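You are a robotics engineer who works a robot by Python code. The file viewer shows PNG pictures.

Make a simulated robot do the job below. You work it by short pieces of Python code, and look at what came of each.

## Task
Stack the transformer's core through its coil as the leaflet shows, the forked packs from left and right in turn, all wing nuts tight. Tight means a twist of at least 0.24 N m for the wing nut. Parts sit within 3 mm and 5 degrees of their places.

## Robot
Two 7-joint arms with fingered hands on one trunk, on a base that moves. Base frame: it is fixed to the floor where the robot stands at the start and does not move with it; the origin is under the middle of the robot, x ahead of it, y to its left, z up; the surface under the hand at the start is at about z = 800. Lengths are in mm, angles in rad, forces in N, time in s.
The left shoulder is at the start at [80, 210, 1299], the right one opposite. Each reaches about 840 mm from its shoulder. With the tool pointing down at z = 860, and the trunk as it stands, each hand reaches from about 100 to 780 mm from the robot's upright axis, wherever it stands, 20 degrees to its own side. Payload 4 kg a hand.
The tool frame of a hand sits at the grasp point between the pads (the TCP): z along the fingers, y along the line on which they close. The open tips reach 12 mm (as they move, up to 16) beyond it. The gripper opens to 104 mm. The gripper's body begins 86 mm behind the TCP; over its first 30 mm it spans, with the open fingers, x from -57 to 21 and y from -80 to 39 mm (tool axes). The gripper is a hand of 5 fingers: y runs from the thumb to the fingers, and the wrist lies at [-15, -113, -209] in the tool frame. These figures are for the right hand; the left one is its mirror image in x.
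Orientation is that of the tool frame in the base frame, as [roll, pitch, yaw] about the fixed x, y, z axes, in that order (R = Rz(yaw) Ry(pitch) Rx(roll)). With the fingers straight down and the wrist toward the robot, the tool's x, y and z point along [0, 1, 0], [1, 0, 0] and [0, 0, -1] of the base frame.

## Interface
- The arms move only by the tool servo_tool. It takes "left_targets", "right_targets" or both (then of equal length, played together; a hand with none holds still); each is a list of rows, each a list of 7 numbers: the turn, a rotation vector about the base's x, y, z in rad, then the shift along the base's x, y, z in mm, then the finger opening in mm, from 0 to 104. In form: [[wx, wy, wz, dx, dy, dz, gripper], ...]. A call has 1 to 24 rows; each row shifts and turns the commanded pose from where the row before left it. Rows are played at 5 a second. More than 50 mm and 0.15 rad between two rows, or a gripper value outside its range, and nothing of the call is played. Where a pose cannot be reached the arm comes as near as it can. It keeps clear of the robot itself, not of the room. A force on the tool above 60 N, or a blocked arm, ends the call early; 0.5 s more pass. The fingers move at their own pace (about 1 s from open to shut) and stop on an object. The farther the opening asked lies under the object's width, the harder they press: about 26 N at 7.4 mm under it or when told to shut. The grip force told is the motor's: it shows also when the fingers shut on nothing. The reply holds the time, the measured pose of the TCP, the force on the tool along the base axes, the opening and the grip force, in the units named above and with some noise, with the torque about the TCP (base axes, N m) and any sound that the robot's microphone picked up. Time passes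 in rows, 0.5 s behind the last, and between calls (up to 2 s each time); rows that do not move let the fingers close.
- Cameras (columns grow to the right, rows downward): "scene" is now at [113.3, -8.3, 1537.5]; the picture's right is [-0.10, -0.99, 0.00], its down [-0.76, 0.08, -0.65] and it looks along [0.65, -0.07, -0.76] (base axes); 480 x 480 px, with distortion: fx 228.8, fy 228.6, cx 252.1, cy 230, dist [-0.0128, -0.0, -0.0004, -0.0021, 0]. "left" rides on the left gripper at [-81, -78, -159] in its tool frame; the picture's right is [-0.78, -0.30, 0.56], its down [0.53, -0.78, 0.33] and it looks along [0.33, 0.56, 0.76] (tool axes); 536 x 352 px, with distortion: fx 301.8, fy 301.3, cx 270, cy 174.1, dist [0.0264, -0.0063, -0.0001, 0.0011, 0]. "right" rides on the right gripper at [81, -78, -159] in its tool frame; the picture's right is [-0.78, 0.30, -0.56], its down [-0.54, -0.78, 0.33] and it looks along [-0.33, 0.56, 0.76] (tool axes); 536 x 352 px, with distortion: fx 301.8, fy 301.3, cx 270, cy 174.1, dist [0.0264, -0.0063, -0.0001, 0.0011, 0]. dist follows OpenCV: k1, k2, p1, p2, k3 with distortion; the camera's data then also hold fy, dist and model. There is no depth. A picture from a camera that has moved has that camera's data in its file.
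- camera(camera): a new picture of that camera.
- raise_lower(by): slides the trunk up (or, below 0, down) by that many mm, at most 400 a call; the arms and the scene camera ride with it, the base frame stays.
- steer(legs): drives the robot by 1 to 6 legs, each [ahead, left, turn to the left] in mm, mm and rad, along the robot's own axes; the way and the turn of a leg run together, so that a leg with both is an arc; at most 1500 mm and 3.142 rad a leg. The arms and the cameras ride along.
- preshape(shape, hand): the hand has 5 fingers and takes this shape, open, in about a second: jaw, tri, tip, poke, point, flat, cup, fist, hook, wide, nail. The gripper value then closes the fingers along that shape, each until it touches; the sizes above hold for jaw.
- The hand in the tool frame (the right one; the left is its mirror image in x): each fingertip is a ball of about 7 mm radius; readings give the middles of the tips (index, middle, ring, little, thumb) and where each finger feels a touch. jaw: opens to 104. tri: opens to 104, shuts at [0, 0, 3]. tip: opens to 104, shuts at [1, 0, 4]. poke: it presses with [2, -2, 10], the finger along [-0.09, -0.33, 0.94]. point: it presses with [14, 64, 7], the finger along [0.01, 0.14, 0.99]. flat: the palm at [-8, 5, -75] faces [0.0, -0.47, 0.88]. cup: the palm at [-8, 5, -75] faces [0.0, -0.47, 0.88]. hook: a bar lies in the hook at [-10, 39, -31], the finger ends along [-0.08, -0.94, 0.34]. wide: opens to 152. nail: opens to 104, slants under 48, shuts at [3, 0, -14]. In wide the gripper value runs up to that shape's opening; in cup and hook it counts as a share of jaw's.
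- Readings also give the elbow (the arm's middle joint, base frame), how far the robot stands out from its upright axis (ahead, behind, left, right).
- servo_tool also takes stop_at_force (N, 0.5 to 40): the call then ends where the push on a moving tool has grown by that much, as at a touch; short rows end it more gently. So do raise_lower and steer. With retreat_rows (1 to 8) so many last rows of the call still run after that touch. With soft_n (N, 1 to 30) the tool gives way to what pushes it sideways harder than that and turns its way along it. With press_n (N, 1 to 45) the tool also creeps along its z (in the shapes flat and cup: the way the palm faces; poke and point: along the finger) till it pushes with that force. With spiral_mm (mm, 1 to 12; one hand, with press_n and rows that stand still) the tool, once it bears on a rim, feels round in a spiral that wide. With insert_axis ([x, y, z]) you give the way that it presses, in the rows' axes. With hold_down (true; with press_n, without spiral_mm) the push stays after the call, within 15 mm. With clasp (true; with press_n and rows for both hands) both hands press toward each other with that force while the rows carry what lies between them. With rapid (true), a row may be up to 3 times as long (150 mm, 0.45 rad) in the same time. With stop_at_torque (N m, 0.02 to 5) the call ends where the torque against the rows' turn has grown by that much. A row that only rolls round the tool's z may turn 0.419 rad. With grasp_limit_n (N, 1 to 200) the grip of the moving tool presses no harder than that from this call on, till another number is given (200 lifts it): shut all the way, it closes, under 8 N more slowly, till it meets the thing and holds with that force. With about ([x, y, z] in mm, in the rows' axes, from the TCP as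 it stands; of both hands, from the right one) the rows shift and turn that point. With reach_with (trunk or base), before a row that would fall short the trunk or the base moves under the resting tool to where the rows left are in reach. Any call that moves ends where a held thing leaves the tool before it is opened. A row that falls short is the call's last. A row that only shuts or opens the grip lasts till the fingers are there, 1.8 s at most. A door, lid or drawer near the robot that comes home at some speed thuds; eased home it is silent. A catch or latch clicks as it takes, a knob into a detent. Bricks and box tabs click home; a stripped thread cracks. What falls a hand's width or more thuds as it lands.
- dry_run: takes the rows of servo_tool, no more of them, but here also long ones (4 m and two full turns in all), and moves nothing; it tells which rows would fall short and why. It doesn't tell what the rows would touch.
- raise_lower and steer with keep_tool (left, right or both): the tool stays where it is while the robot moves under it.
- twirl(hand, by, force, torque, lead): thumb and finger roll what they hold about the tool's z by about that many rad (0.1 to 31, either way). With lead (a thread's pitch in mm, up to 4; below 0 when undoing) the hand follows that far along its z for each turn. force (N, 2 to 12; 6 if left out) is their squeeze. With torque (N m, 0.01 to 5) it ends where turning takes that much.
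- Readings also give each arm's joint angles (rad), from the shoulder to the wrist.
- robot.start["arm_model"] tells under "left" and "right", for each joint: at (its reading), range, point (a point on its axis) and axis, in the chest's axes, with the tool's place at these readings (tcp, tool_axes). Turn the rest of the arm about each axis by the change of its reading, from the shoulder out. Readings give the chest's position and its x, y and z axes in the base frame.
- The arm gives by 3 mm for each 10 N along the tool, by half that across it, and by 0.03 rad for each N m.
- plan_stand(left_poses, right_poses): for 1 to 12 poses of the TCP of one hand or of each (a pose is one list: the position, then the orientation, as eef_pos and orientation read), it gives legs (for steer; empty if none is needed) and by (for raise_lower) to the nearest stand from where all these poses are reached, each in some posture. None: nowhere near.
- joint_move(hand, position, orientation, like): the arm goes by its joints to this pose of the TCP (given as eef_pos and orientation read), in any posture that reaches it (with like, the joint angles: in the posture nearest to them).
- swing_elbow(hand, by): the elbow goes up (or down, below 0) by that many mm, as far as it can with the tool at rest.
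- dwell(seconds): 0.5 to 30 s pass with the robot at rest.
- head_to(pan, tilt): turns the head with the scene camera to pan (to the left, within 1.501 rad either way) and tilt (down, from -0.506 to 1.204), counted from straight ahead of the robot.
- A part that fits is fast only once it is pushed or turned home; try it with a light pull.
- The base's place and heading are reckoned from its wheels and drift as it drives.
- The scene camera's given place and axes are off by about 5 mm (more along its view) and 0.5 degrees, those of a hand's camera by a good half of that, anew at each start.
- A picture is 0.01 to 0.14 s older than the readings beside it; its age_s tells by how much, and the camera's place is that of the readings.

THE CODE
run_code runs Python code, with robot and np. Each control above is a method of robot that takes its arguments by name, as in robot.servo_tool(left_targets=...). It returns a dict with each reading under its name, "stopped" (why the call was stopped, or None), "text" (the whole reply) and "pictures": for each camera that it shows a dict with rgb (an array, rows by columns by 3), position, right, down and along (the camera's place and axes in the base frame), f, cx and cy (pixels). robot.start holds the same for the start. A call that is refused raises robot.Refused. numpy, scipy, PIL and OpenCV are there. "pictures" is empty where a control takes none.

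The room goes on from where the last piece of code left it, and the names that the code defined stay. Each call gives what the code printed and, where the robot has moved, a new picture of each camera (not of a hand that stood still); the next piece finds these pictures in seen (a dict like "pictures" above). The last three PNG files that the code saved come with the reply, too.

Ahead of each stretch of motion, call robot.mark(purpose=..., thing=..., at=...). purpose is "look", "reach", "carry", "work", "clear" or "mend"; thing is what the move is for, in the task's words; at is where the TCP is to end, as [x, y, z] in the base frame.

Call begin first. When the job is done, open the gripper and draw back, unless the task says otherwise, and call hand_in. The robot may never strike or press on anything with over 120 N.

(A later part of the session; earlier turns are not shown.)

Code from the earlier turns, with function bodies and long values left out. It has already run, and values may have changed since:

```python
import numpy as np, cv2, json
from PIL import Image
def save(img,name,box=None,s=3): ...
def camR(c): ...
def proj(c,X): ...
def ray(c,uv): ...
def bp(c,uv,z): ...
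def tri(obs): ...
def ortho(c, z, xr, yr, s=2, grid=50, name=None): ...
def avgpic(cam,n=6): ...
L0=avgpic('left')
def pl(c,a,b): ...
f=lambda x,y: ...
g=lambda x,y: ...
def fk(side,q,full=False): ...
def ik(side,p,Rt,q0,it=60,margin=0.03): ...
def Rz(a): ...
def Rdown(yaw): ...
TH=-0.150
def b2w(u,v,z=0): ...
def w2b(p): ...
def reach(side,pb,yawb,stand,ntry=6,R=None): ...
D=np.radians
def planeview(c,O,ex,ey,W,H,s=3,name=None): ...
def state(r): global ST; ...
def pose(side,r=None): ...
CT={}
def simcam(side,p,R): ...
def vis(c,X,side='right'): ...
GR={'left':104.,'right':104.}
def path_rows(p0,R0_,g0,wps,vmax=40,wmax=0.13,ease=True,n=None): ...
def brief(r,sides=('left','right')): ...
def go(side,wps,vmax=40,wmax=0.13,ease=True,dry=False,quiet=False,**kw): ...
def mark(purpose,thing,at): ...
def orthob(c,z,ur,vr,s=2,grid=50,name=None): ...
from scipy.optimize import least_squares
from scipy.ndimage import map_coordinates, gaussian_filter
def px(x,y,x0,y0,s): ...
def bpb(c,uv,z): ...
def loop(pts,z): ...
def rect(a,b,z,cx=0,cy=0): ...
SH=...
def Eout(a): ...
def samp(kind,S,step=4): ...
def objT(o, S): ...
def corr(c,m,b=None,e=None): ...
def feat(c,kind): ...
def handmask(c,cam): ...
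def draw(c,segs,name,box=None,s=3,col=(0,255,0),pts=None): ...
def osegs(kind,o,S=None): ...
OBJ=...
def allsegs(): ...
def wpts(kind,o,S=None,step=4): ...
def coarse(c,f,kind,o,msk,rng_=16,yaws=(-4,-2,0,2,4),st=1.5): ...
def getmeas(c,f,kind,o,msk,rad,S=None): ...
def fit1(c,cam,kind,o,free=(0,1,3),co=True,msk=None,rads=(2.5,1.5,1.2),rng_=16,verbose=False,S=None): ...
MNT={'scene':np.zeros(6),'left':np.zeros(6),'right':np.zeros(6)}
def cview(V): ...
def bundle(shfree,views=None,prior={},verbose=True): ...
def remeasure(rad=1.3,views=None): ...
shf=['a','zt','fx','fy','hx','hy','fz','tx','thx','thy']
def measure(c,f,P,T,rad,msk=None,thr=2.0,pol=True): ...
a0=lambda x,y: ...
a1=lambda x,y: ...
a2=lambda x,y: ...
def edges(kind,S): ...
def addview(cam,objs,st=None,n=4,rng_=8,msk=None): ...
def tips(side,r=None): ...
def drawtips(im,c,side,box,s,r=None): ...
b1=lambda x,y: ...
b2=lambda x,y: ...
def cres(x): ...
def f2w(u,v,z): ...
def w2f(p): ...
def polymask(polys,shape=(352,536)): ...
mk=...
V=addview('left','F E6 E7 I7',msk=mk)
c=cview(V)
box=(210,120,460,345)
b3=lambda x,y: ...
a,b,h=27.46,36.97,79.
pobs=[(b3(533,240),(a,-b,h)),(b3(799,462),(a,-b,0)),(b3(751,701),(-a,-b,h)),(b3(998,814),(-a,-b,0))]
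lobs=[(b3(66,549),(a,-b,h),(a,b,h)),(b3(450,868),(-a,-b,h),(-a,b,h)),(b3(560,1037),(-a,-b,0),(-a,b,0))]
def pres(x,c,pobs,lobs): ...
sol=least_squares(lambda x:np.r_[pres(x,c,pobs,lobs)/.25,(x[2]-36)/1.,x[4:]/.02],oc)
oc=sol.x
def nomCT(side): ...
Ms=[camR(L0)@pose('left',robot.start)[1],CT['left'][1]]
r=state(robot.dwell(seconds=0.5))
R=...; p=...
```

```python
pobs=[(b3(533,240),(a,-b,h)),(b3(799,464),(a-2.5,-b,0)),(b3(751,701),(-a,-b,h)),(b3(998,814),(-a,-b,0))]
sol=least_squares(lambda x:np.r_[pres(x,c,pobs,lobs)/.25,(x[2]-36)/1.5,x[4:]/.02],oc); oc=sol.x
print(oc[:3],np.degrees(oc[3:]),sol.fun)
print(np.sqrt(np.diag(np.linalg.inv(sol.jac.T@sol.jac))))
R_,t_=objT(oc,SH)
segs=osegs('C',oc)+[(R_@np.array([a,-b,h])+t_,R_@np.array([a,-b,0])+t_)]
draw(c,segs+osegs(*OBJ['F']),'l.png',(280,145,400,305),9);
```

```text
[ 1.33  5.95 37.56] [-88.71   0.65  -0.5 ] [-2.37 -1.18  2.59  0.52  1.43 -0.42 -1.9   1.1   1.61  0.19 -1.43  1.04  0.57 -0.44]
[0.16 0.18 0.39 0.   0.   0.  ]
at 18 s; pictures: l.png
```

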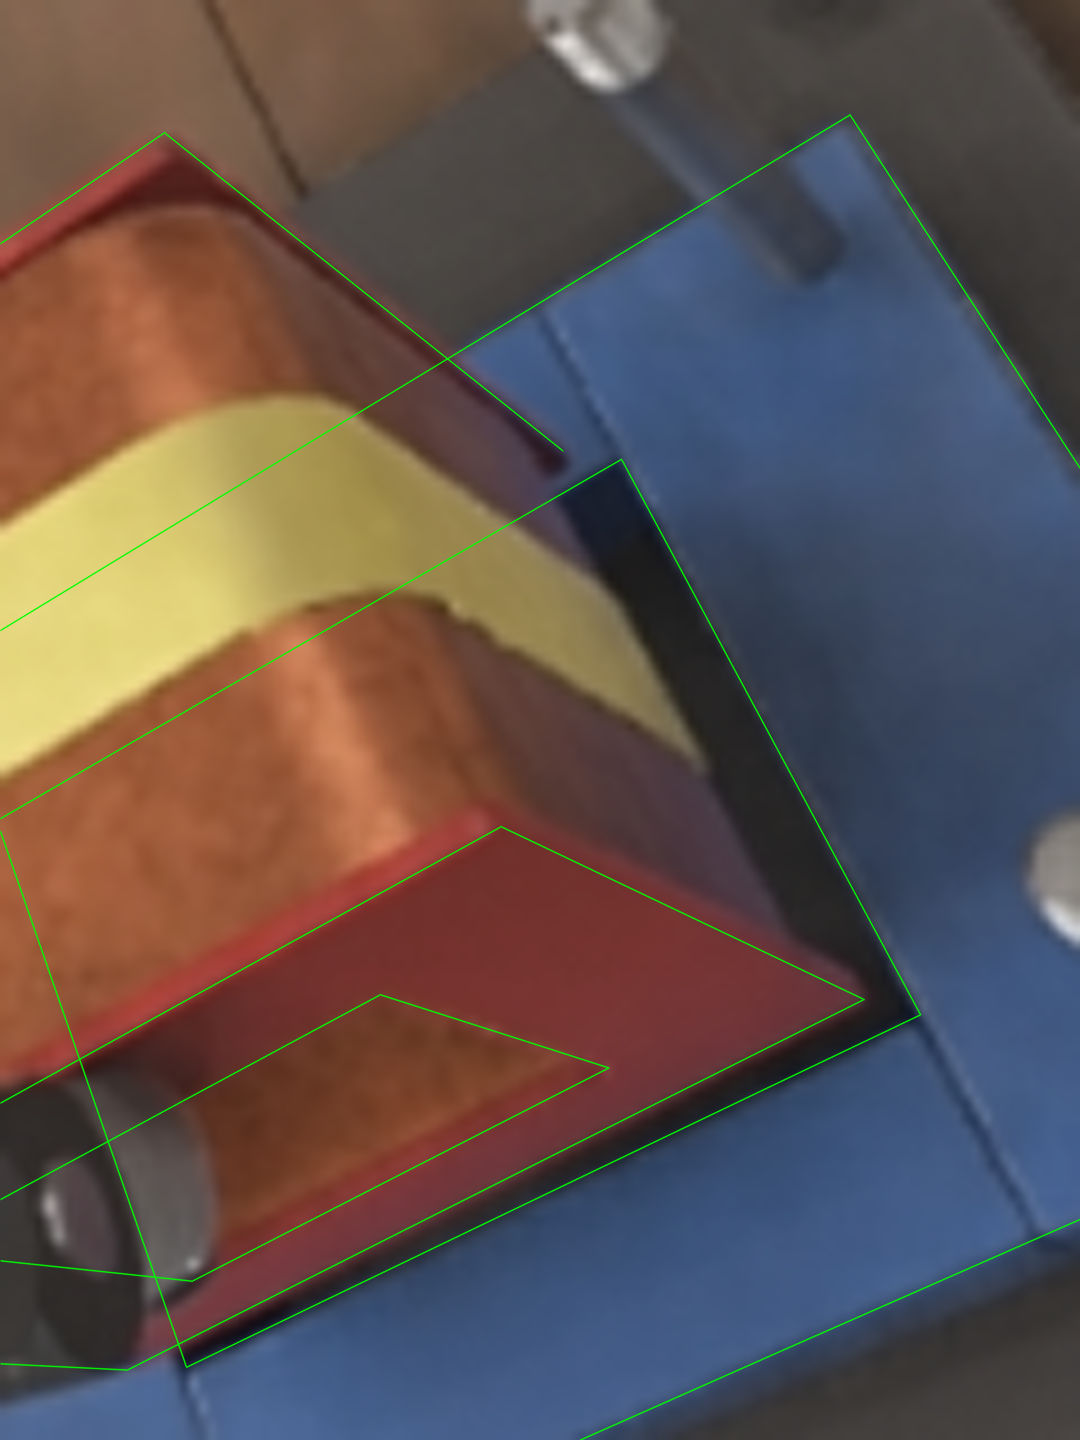

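```python
fo=OBJ['F'][1]; FY=TH+fo[3]
def rel(side,steps,g=None,quiet=False,**kw):
    """steps: (du,dv,dz[,yawdeg[,g]]) in the frame's axes"""
    rows=[]
    for s in steps:
        d=Rz(FY)@np.array(s[:3],float); gg=s[4] if len(s)>4 else (GR[side] if g is None else g); GR[side]=gg
        rows.append([0,0,float(D(s[3])) if len(s)>3 else 0,*map(float,d),float(gg)])
    r=state(getattr(robot,'servo_tool')(**{side+'_targets':rows},**kw))
    if not quiet: brief(r,(side,))
    return r
r=rel('left',[(-0.8,-0.6,-4,-0.85)]+[(0,0,-4)]*8,stop_at_force=6)
```

```text
left p [ 706.  -139.2  897.4] bench [ -0.87   5.73 897.4 ] yaw -90.17 zaxis [-0. -0. -1.] F [1.1, -1.2, -5.8] M [0.04, 0.05, 0.01] w 42.5 gf 25.6
t 19.7 stopped: stopped in row 5 (left hand): the force on the tool changed by as much as was asked; the commanded pose now lies on the row's line, as far along as the tool got ['left_touch: [[-7.6, 27.0, 3.9], [11.5, 27.6, 4.1], [27.0, 25.5, -0.6], -, [-0.6, -28.2, 2.3]]', "left joints allow a turn about the tool's z of: [2.793, -4.189]", "stopped in row 5 (left hand): the force on the tool changed by as much as was asked; the commanded pose now lies on the row's line, as far along as the tool got"]
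at 20 s; pictures: scene, left
```

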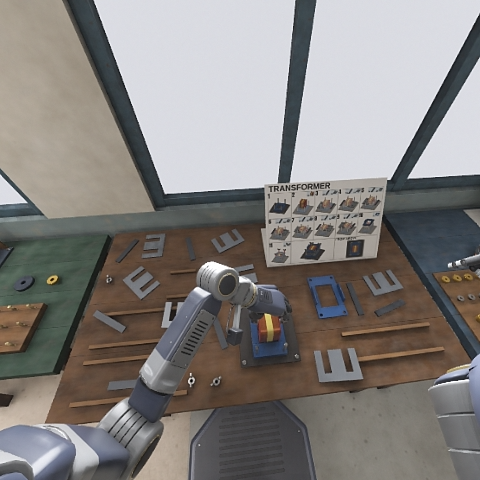

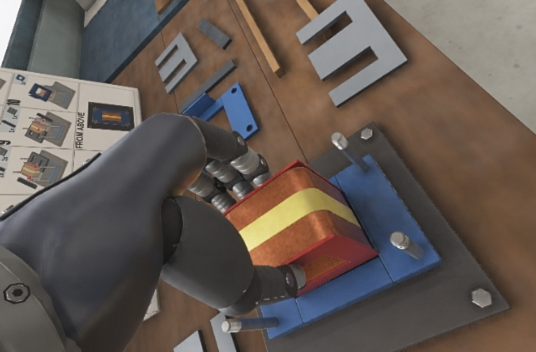

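```python
c2=corr(avgpic('left',4),MNT['left'])
save(c2['rgb'],'l.png',(270,145,400,310),9)
of,mm,e=fit1(c2,'left','F',OBJ['F'][1],free=(0,1,2,3),co=False,msk=mk,verbose=True)
```

```text
fit F [-0.39  5.02 -2.06] [0.33 0.   0.  ] n 64 med 0.1
at 20 s; pictures: l.png
```

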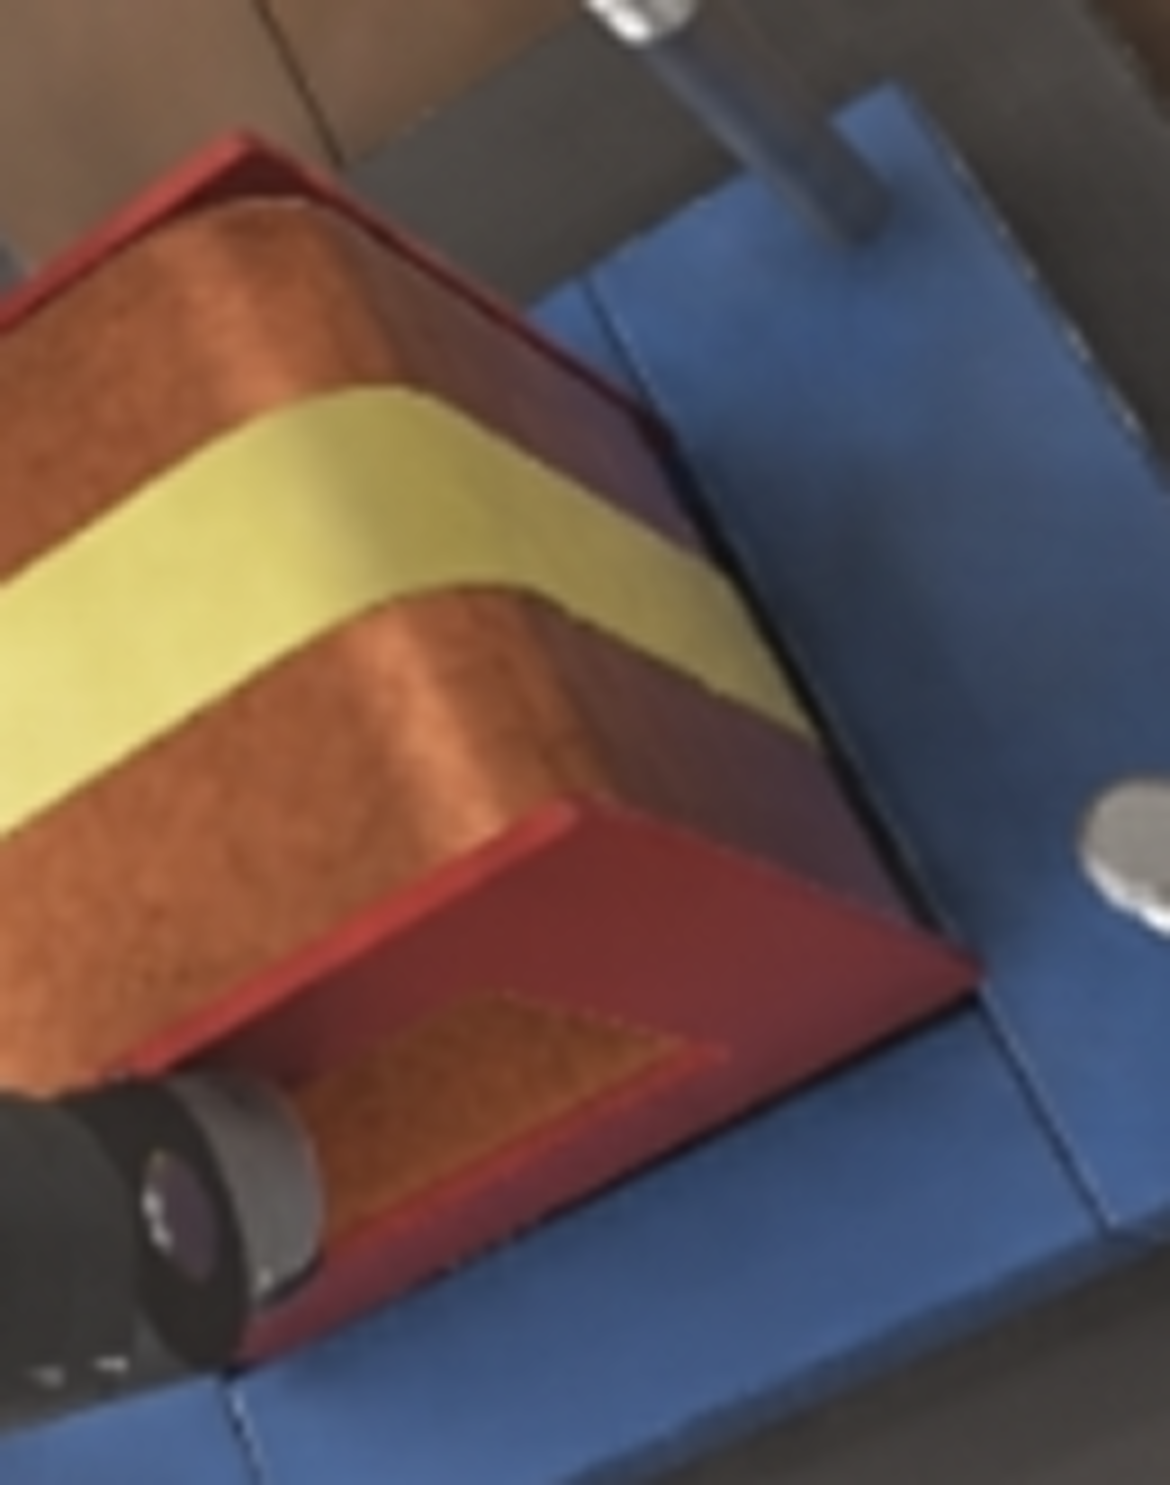

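```python
b4=lambda x,y:px(x,y,270,145,9)
pobs=[(b4(244,128),(a,-b,h)),(b4(590,808),(-a,-b,h)),(b4(986,974),(-a,-b,0)),(b4(675,447),(a-2.5,-b,0))]
lobs=[(b4(0,298),(a,-b,h),(a,b,h)),(b4(160,1063),(-a,-b,h),(-a,b,h)),(b4(500,1238),(-a,-b,0),(-a,b,0))]
zr=SH['fz']+of[2]
sol=least_squares(lambda x:np.r_[pres(x,c2,pobs,lobs)/.3,(x[2]-zr)/.3,x[4:]/.02],oc); oc2=sol.x
print(oc2[:3]-[of[0],of[1],zr],np.degrees(oc2[3:]),np.degrees(of[3]),sol.fun)
r=rel('left',[(1.3,0,1.5,-0.5),(0,0,-1.5),(0,0,-3)]+[(0,0,-4)]*5,stop_at_force=7)
```

```text
[-1.39  0.2   0.26] [-88.25  -1.09  -0.23] 0.3275000877212807 [-1.   -0.9   0.02 -0.53 -1.02 -0.98  1.78  2.06  1.53  0.73 -1.25  0.86 -0.95 -0.2 ]
left p [ 709.4 -137.9  896.3] bench [  2.3    7.53 896.3 ] yaw -90.63 zaxis [-0.01  0.   -1.  ] F [0.4, -0.7, -5.7] M [0.05, 0.05, 0.0] w 42.8 gf 25.9
t 21.2 stopped: stopped in row 5 (left hand): the force on the tool changed by as much as was asked; the commanded pose now lies on the row's line, as far along as the tool got ['left_touch: [[-7.0, 27.5, 3.5], [11.6, 26.0, 4.3], [26.9, 26.4, 0.0], -, [0.0, -27.9, 2.6]]', "left joints allow a turn about the tool's z of: [2.793, -4.189]", "stopped in row 5 (left hand): the force on the tool changed by as much as was asked; the commanded pose now lies on the row's line, as far along as the tool got"]
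at 21 s; pictures: scene
```

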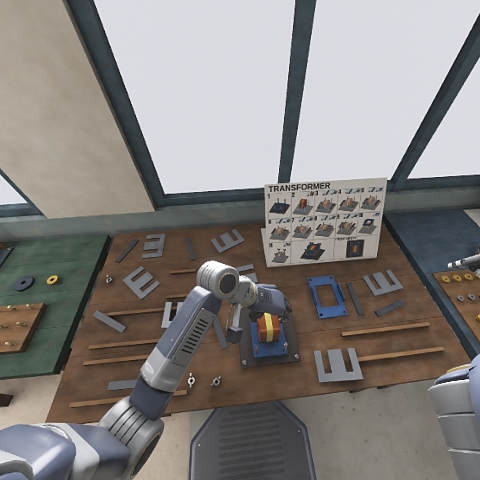

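```python
c3=corr(avgpic('left',4),MNT['left'])
save(c3['rgb'],'l.png',(270,145,400,310),9)
of3,mm,e=fit1(c3,'left','F',OBJ['F'][1],free=(0,1,2,3),co=False,msk=mk,verbose=True)
print(w2b(c3['position']),w2b(c2['position']),w2b(c['position']))
```

```text
fit F [ 0.61  5.69 -2.22] [0.4 0.  0. ] n 67 med 0.1
[ -77.5    86.85 1056.53] [ -81.07   85.6  1057.72] [ -81.06   86.01 1070.59]
at 21 s; pictures: l.png
```

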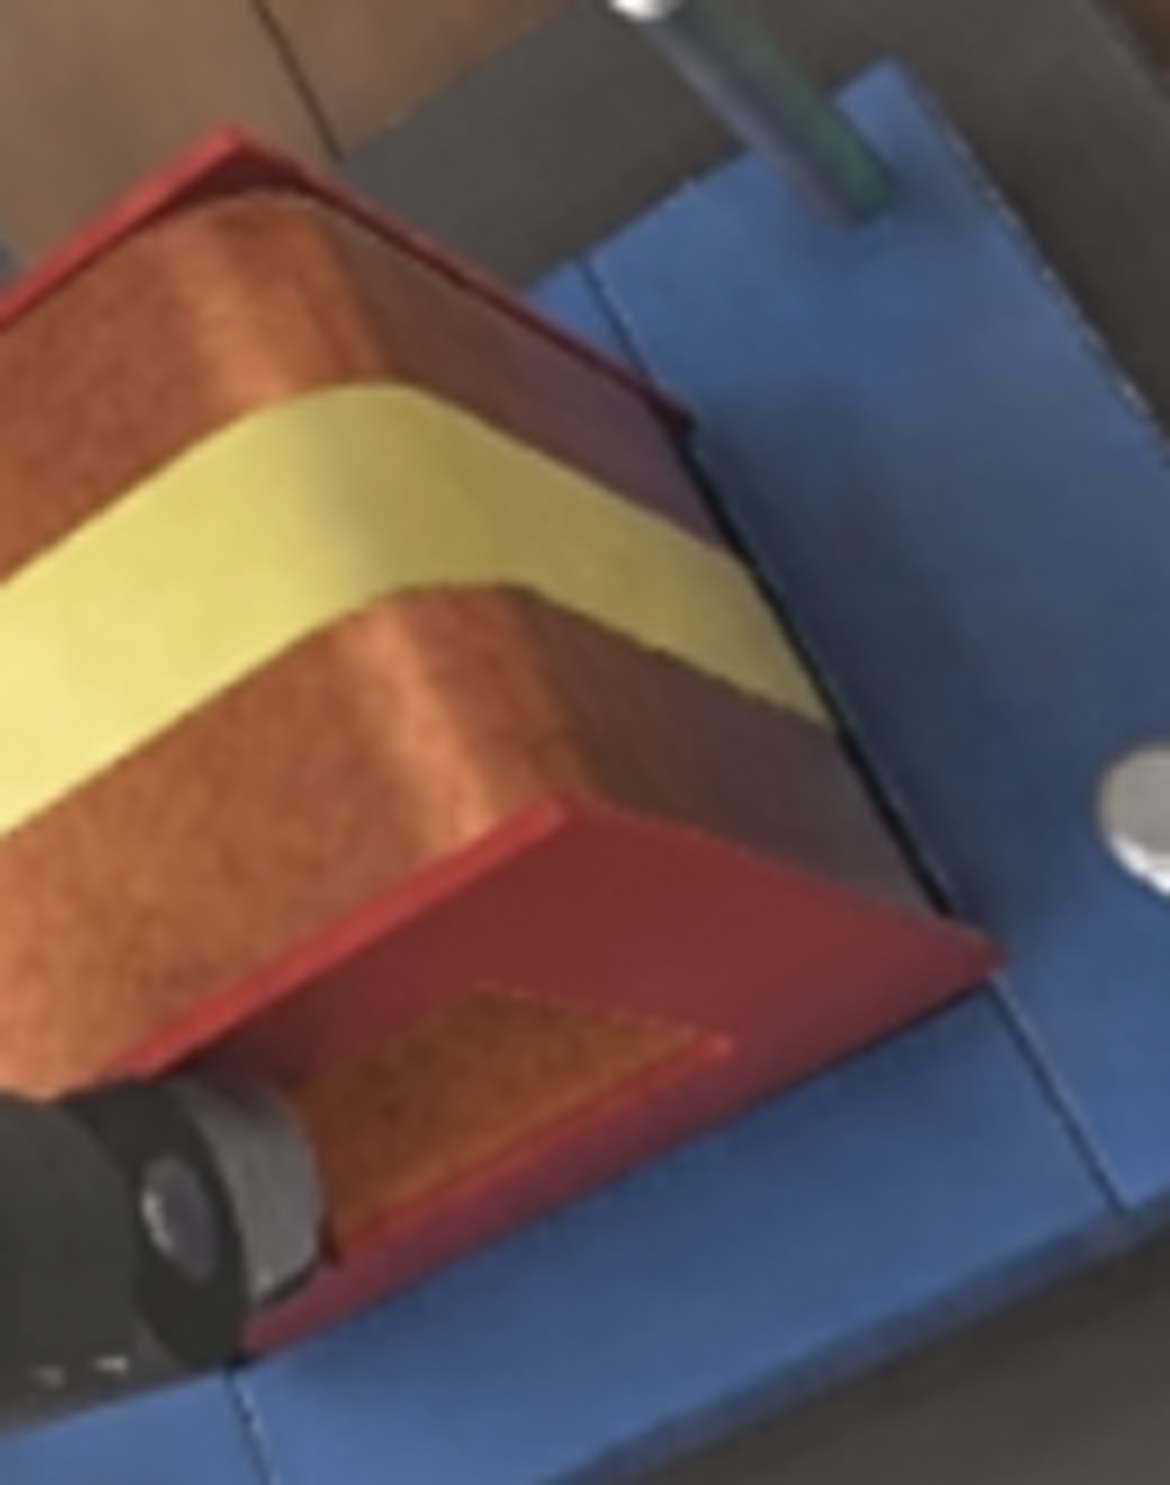

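```python
pobs=[(b4(232,126),(a,-b,h)),(b4(576,803),(-a,-b,h)),(b4(1003,965),(-a,-b,0)),(b4(697,427),(a-2.5,-b,0))]
lobs=[(b4(0,290),(a,-b,h),(a,b,h)),(b4(160,1063),(-a,-b,h),(-a,b,h)),(b4(500,1228),(-a,-b,0),(-a,b,0))]
zr=SH['fz']+of3[2]
def f_(x):
    R,t=objT(x,SH); zc=(R@np.array([0,-b,0])+t)[2]-SH['zt']-zr
    return np.r_[pres(x,c3,pobs,lobs)/.3,zc/.3,x[4:]/.05]
sol=least_squares(f_,oc); oc3=sol.x
print(oc3[:3]-[of3[0],of3[1],zr],np.degrees(oc3[3:]),np.degrees(of3[3]),sol.fun)
R_,t_=objT(oc3,SH); Rf,tf=objT(of3,SH)
for X in [(a,-b,0),(-a,-b,0),(a,b,0),(-a,b,0),(0,0,70)]: print(Rf.T@(R_@np.array(X)+t_-tf)-[0,0,SH['fz']])
```

```text
[-2.24  0.17 -1.58] [-89.18  -3.08  -0.1 ] 0.4003911701735279 [ 0.42 -1.68 -0.25  1.3  -0.8  -3.24  0.19  2.86  2.44 -1.12  0.35  1.34 -1.07 -0.03]
[-38.95 -27.54   0.45]
[-39.36  27.38   0.35]
[ 34.88 -27.    -3.52]
[34.47 27.92 -3.61]
[ 1.52  0.33 68.32]
at 21 s; pictures: none, as the robot has not moved
```

```python
def rowsF(steps,g):
    out=[]
    for s in steps:
        d=Rz(FY)@np.array(s[:3],float); w=Rz(FY)@D(np.array(s[3:6],float)) if len(s)>3 else np.zeros(3)
        out.append([*map(float,w),*map(float,d),float(s[6] if len(s)>6 else g)])
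    return out
def relw(side,steps,quiet=False,**kw):
    rows=rowsF(steps,GR[side]); GR[side]=rows[-1][6]
    r=state(robot.servo_tool(**{side+'_targets':rows},**kw))
    if not quiet: brief(r,(side,))
    return r
r=relw('left',[(1.5,-0.3,1.0),(1.3,0,0),(-1.0,0,-2.5,0,-0.8,0),(-1.3,0,-3,0,-1.1,0),(-1.3,0,-3,0,-1.1,0),(0,0,-4),(0,0,-4),(0,0,-3),(0,0,-3)],stop_at_force=9)
```

```text
left p [ 708.  -139.6  895.1] bench [  1.17   5.64 895.1 ] yaw -90.57 zaxis [ 0.04 -0.01 -1.  ] F [1.8, -1.8, -4.7] M [-0.01, 0.04, -0.03] w 42.8 gf 25.9
t 23.0 stopped: stopped in row 6 (left hand): the force on the tool changed by as much as was asked; the commanded pose now lies on the row's line, as far along as the tool got ['left_touch: [[-6.7, 27.2, 4.7], [10.9, 26.9, 4.1], [27.4, 25.6, -0.6], -, [0.7, -27.9, 3.1]]', "left joints allow a turn about the tool's z of: [2.967, -2.443]", "stopped in row 6 (left hand): the force on the tool changed by as much as was asked; the commanded pose now lies on the row's line, as far along as the tool got"]
at 23 s; pictures: scene
```

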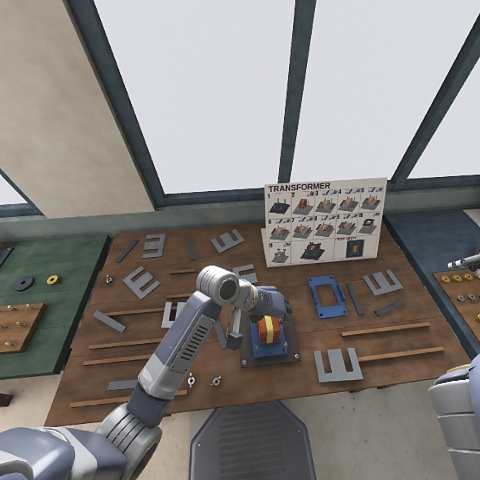

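```python
c4=corr(avgpic('left',4),MNT['left'])
save(c4['rgb'],'l.png',(270,145,400,310),9)
of4,mm,e=fit1(c4,'left','F',OBJ['F'][1],free=(0,1,2,3),co=False,msk=mk,verbose=True)
print(w2b(c4['position']))
```

```text
fit F [-0.1   5.57 -1.67] [0.58 0.   0.  ] n 67 med 0.12
[ -87.51   86.76 1050.88]
at 23 s; pictures: l.png
```

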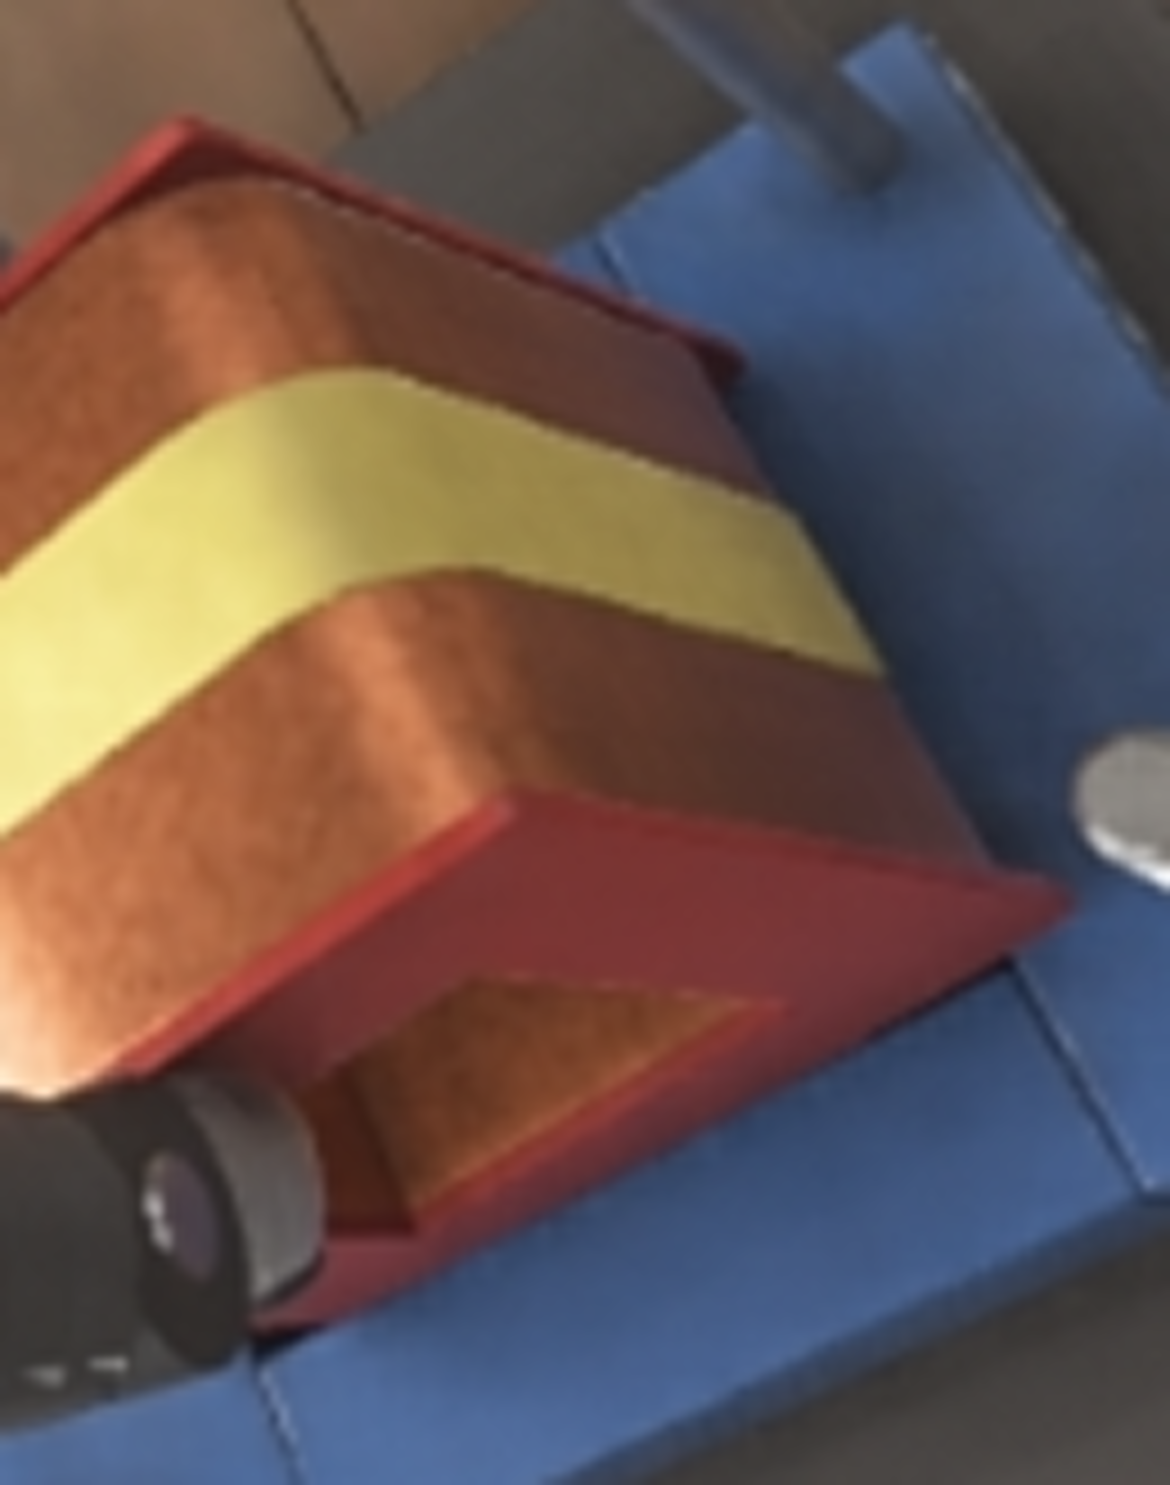

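```python
mark('mend','the coil',pose('left')[0]+[0,0,13])
r=relw('left',[(0,0,6),(0,0,7)])
c5=corr(avgpic('left',4),MNT['left'])
save(c5['rgb'],'l.png',(270,145,400,310),9)
of5,mm,e=fit1(c5,'left','F',OBJ['F'][1],free=(0,1,2,3),co=False,msk=mk,verbose=True)
print(w2b(c5['position']))
```

```text
left p [ 706.9 -138.2  904.9] bench [ -0.13   6.86 904.9 ] yaw -90.63 zaxis [ 0.05 -0.01 -1.  ] F [1.0, 1.3, -8.2] M [-0.01, -0.02, 0.02] w 42.6 gf 25.7
t 23.9 stopped: None ['left_touch: [[-7.0, 26.6, 3.4], [11.2, 27.0, 3.4], [26.9, 25.8, 0.2], -, [0.1, -28.4, 3.1]]', "left joints allow a turn about the tool's z of: [2.967, -4.189]"]
fit F [ 0.69  4.98 -0.72] [0.44 0.   0.  ] n 69 med 0.23
[ -87.82   86.81 1060.67]
at 24 s; pictures: scene, left, l.png
```

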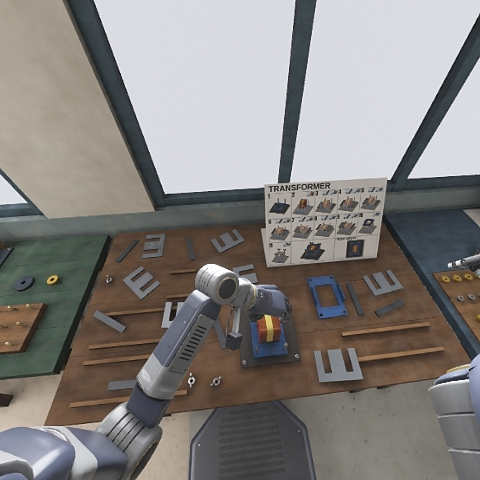

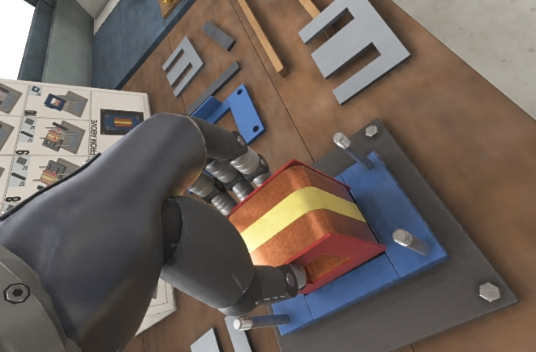

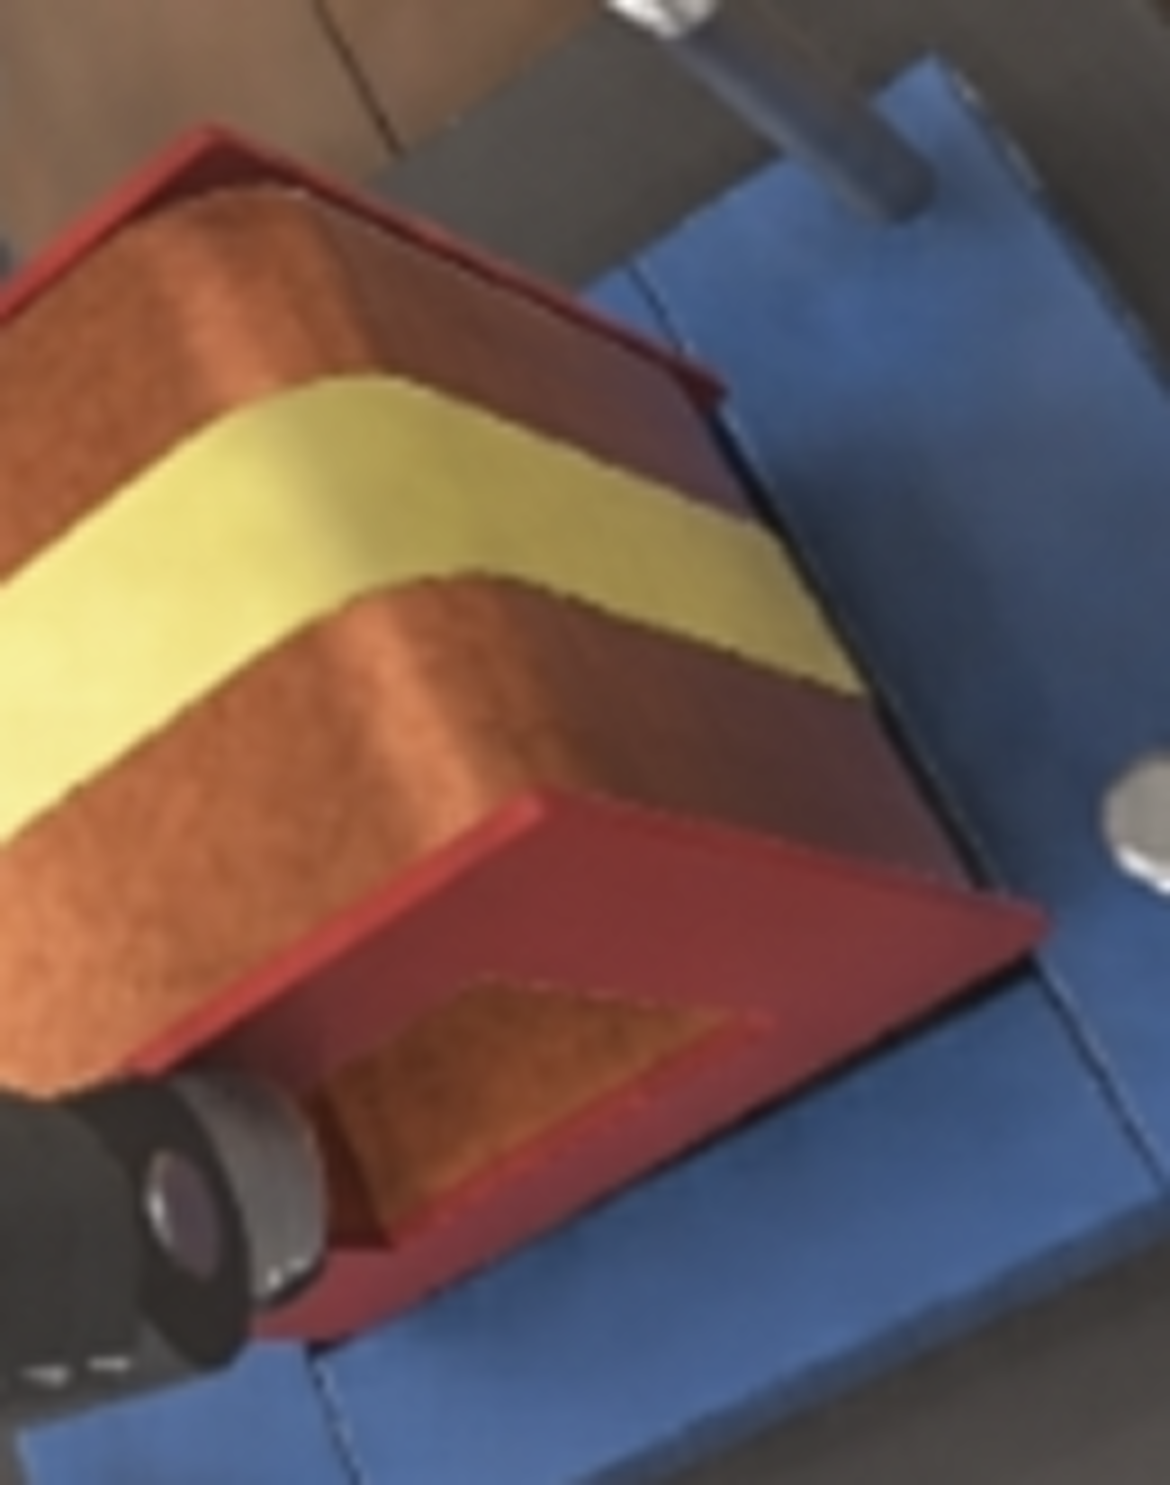

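```python
def segpts(segs,step=3):
    P=[];T=[]
    for A,B_ in segs:
        A=np.array(A,float);B_=np.array(B_,float);L=np.linalg.norm(B_-A); t=np.linspace(0,1,max(2,int(L/step)))
        P.append(A+t[:,None]*(B_-A)); T.append(np.tile((B_-A)/L,(len(t),1)))
    return np.concatenate(P),np.concatenate(T)
def measureC(c,P,T,rad,msk=None,thr=5,w=(1,1,1)):
    uv=proj(c,P); t=proj(c,P+T*0.5)-uv; t/=np.linalg.norm(t,axis=1,keepdims=True)+1e-9
    n=np.c_[-t[:,1],t[:,0]]; H,W=c['rgb'].shape[:2]
    ok=(uv[:,0]>rad+1)&(uv[:,0]<W-rad-2)&(uv[:,1]>rad+1)&(uv[:,1]<H-rad-2)
    if msk is not None:
        i=np.where(ok)[0]; ok[i]=msk[np.round(uv[i,1]).astype(int),np.round(uv[i,0]).astype(int)]==0
    s=np.arange(-rad-.5,rad+.51,0.125)
    q=uv[None,:,None]+s[None,None,:,None]*n[None,:,None]+np.array([-.7,0,.7])[:,None,None,None]*t[None,:,None]
    g=0
    for ch in range(3):
        prof=map_coordinates(c['rgb'][...,ch].astype(float),[np.clip(q[...,1],0,H-1),np.clip(q[...,0],0,W-1)],order=3,mode='nearest').mean(0)
        g=g+w[ch]*(prof[:,:-8]-prof[:,8:])**2
    g=np.sqrt(g); sc=s[4:-4]; k=np.argmax(g,1); ar=np.arange(len(k)); gm=g[ar,k]
    ok&=(gm>thr)&(k>0)&(k<len(sc)-1)
    kk=np.clip(k,1,len(sc)-2); a_,b_,c_=g[ar,kk-1],g[ar,kk],g[ar,kk+1]
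    d=np.clip(0.5*(a_-c_)/(a_-2*b_+c_-1e-9),-.5,.5)*0.125
    i=np.where(ok)[0]; return i,(uv+(sc[k]+d)[:,None]*n)[i],n[i]
def fitseg(c,segs,o,sig,rads=(2,1.3,1.0),msk=None,mu=None,step=3,verbose=True):
    P,T=segpts(segs,step); o=np.array(o,float); sig=np.array(sig,float); mu=o.copy() if mu is None else np.array(mu,float)
    for rad in rads:
        R,t=objT(o,SH); i,m,n=measureC(c,P@R.T+t,T@R.T,rad,msk)
        def res(x):
            R,t=objT(x,SH); r=((proj(c,P[i]@R.T+t)-m)*n).sum(1)
            return np.r_[np.sign(r)*0.3*np.sqrt(np.log1p((r/0.3)**2))/0.4,(x-mu)/sig]
        sol=least_squares(res,o,x_scale=[1,1,1,.01,.01,.01]); o=sol.x
    sd=np.sqrt(np.diag(np.linalg.inv(sol.jac.T@sol.jac)))
    if verbose: print('fit',o[:3],np.degrees(o[3:]),'n',len(i),'/',len(P),'med',(np.median(np.abs(sol.fun[:-6]))*.4).round(2),'sd',sd[:3],np.degrees(sd[3:]))
    return o
def wsegs(segs,o):
    R,t=objT(o,SH); return [(R@np.array(A)+t,R@np.array(B_)+t) for A,B_ in segs]
pobs=[(b4(210,122),(a,-b,h)),(b4(548,797),(-a,-b,h)),(b4(1050,927),(-a,-b,0)),(b4(731,395),(a-2.5,-b,0)),(b4(318,1343),(-a,b,0))]
sol=least_squares(lambda x:np.r_[pres(x,c5,pobs,[(b4(150,1068),(-a,-b,h),(-a,b,h)),(b4(0,288),(a,-b,h),(a,b,h))])/.3],oc3); oc5=sol.x; print(oc5[:3],np.degrees(oc5[3:]),sol.fun)
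fx,fy,fz,hx,hy=[SH[k] for k in ('fx','fy','fz','hx','hy')]
Fseg=[((-fx,-fy+3,fz),(-fx,fy-3,fz)),((-fx+3,fy,fz),(fx-3,fy,fz)),((-fx+3,-fy,fz),(-57,-fy,fz)),((-50,-fy,fz),(-30,-fy,fz)),((-33,hy,fz),(35,hy,fz)),((-hx,31,fz),(-hx,45,fz)),((hx,31,fz),(hx,45,fz)),((-hx,-45,fz),(-hx,-36,fz)),((fx,38,fz),(fx,45,fz))]
of5=fitseg(c5,Fseg,of5,[3,3,3,.02,.002,.002])
Cseg=[((a,-b+2,h),(a,10,h)),((-a,-b+2,h),(-a,-2,h)),((-a,-b+2,0),(-a,b-2,0)),((-a+2.5,-b,3),(-a+2.5,-b,h-4)),((a,-b,5),(a,-b,h-4)),((-a,b,2),(-a,b,12))]
oc6=fitseg(c5,Cseg,oc5,[3,3,3,.05,.05,.05],rads=(1.2,1.))
draw(c5,wsegs(Cseg,oc6)+wsegs(Fseg,of5),'l.png',(230,145,455,345),6.5);
Rf,tf=objT(of5,SH)
for o_ in (oc5,oc6):
    R_,t_=objT(o_,SH); print([Rf.T@(R_@np.array(X)+t_-tf)-[0,0,SH['fz']] for X in [(a,-b,0),(-a,-b,0),(a,b,0),(-a,b,0),(0,0,70)]])
```

```text
[-3.26  6.35 32.73] [-88.86  -3.08  -0.04] [-1.03 -4.05  1.73  2.48 -2.84  1.96 -1.79  3.75  5.51 -2.16 -0.83 -1.49]
fit [0.4  5.06 0.  ] [ 0.41  0.05 -0.03] n 107 / 120 med 0.19 sd [0.1  0.1  0.44] [0.06 0.11 0.11]
fit [-4.3   7.06 32.75] [-88.52  -4.3    0.  ] n 94 / 97 med 0.14 sd [0.15 0.11 0.27] [0.1  0.16 0.08]
[array([-40.2 , -26.58,   8.96]), array([-40.9 ,  28.34,   8.87]), array([ 33.63, -25.65,   4.95]), array([32.93, 29.27,  4.86]), array([ 0.16,  1.5 , 76.81])]
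[array([-41.02, -26.07,   9.75]), array([-42.04,  28.84,   9.7 ]), array([ 32.7 , -24.7 ,   4.17]), array([31.67, 30.21,  4.12]), array([ 0.61,  2.23, 76.73])]
at 24 s; pictures: l.png
```

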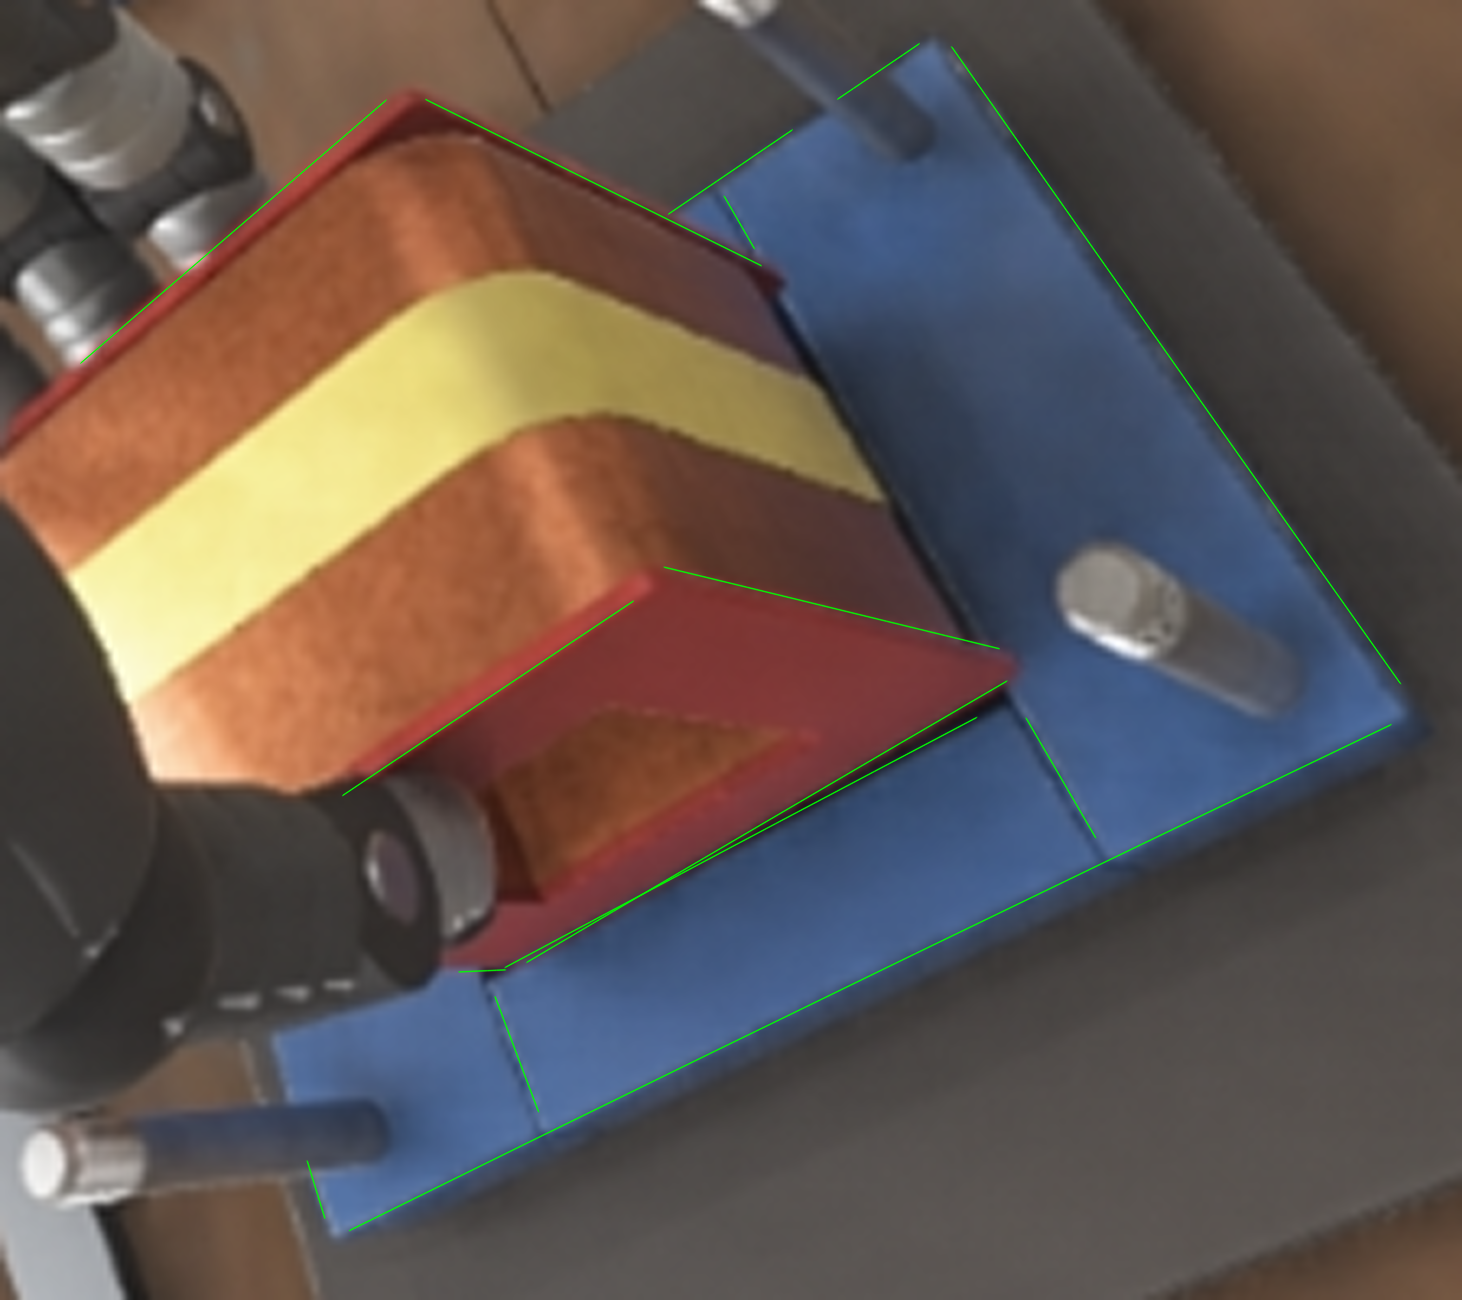

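```python
mark('carry','the coil',f2w(2,0,879))
r=relw('left',[(2.0,-1.5,0,0,-2.0,-0.9),(0,0,-2),(0,0,-2),(0,0,-2),(0,0,-2),(0,0,-2),(-0.6,0,-3,0,-0.5,0),(-0.6,0,-4,0,-0.5,0),(0,0,-4),(0,0,-4),(0,0,-3)],stop_at_force=3.5)
c6=corr(avgpic('left',4),MNT['left'])
save(c6['rgb'],'l.png',(270,145,400,310),7)
```

```text
left p [ 709.2 -139.6  900.6] bench [  2.36   5.82 900.6 ] yaw -91.32 zaxis [ 0.09 -0.02 -1.  ] F [0.1, 0.0, -6.8] M [-0.05, 0.02, -0.03] w 42.6 gf 26.2
t 25.7 stopped: stopped in row 7 (left hand): the force on the tool changed by as much as was asked; the commanded pose now lies on the row's line, as far along as the tool got ['left_touch: [[-5.9, 27.1, 3.2], [11.1, 26.5, 4.2], [27.0, 25.8, 1.1], -, [-0.8, -29.2, 2.5]]', "left joints allow a turn about the tool's z of: [2.967, -2.443]", "stopped in row 7 (left hand): the force on the tool changed by as much as was asked; the commanded pose now lies on the row's line, as far along as the tool got"]
at 26 s; pictures: scene, left, l.png
```

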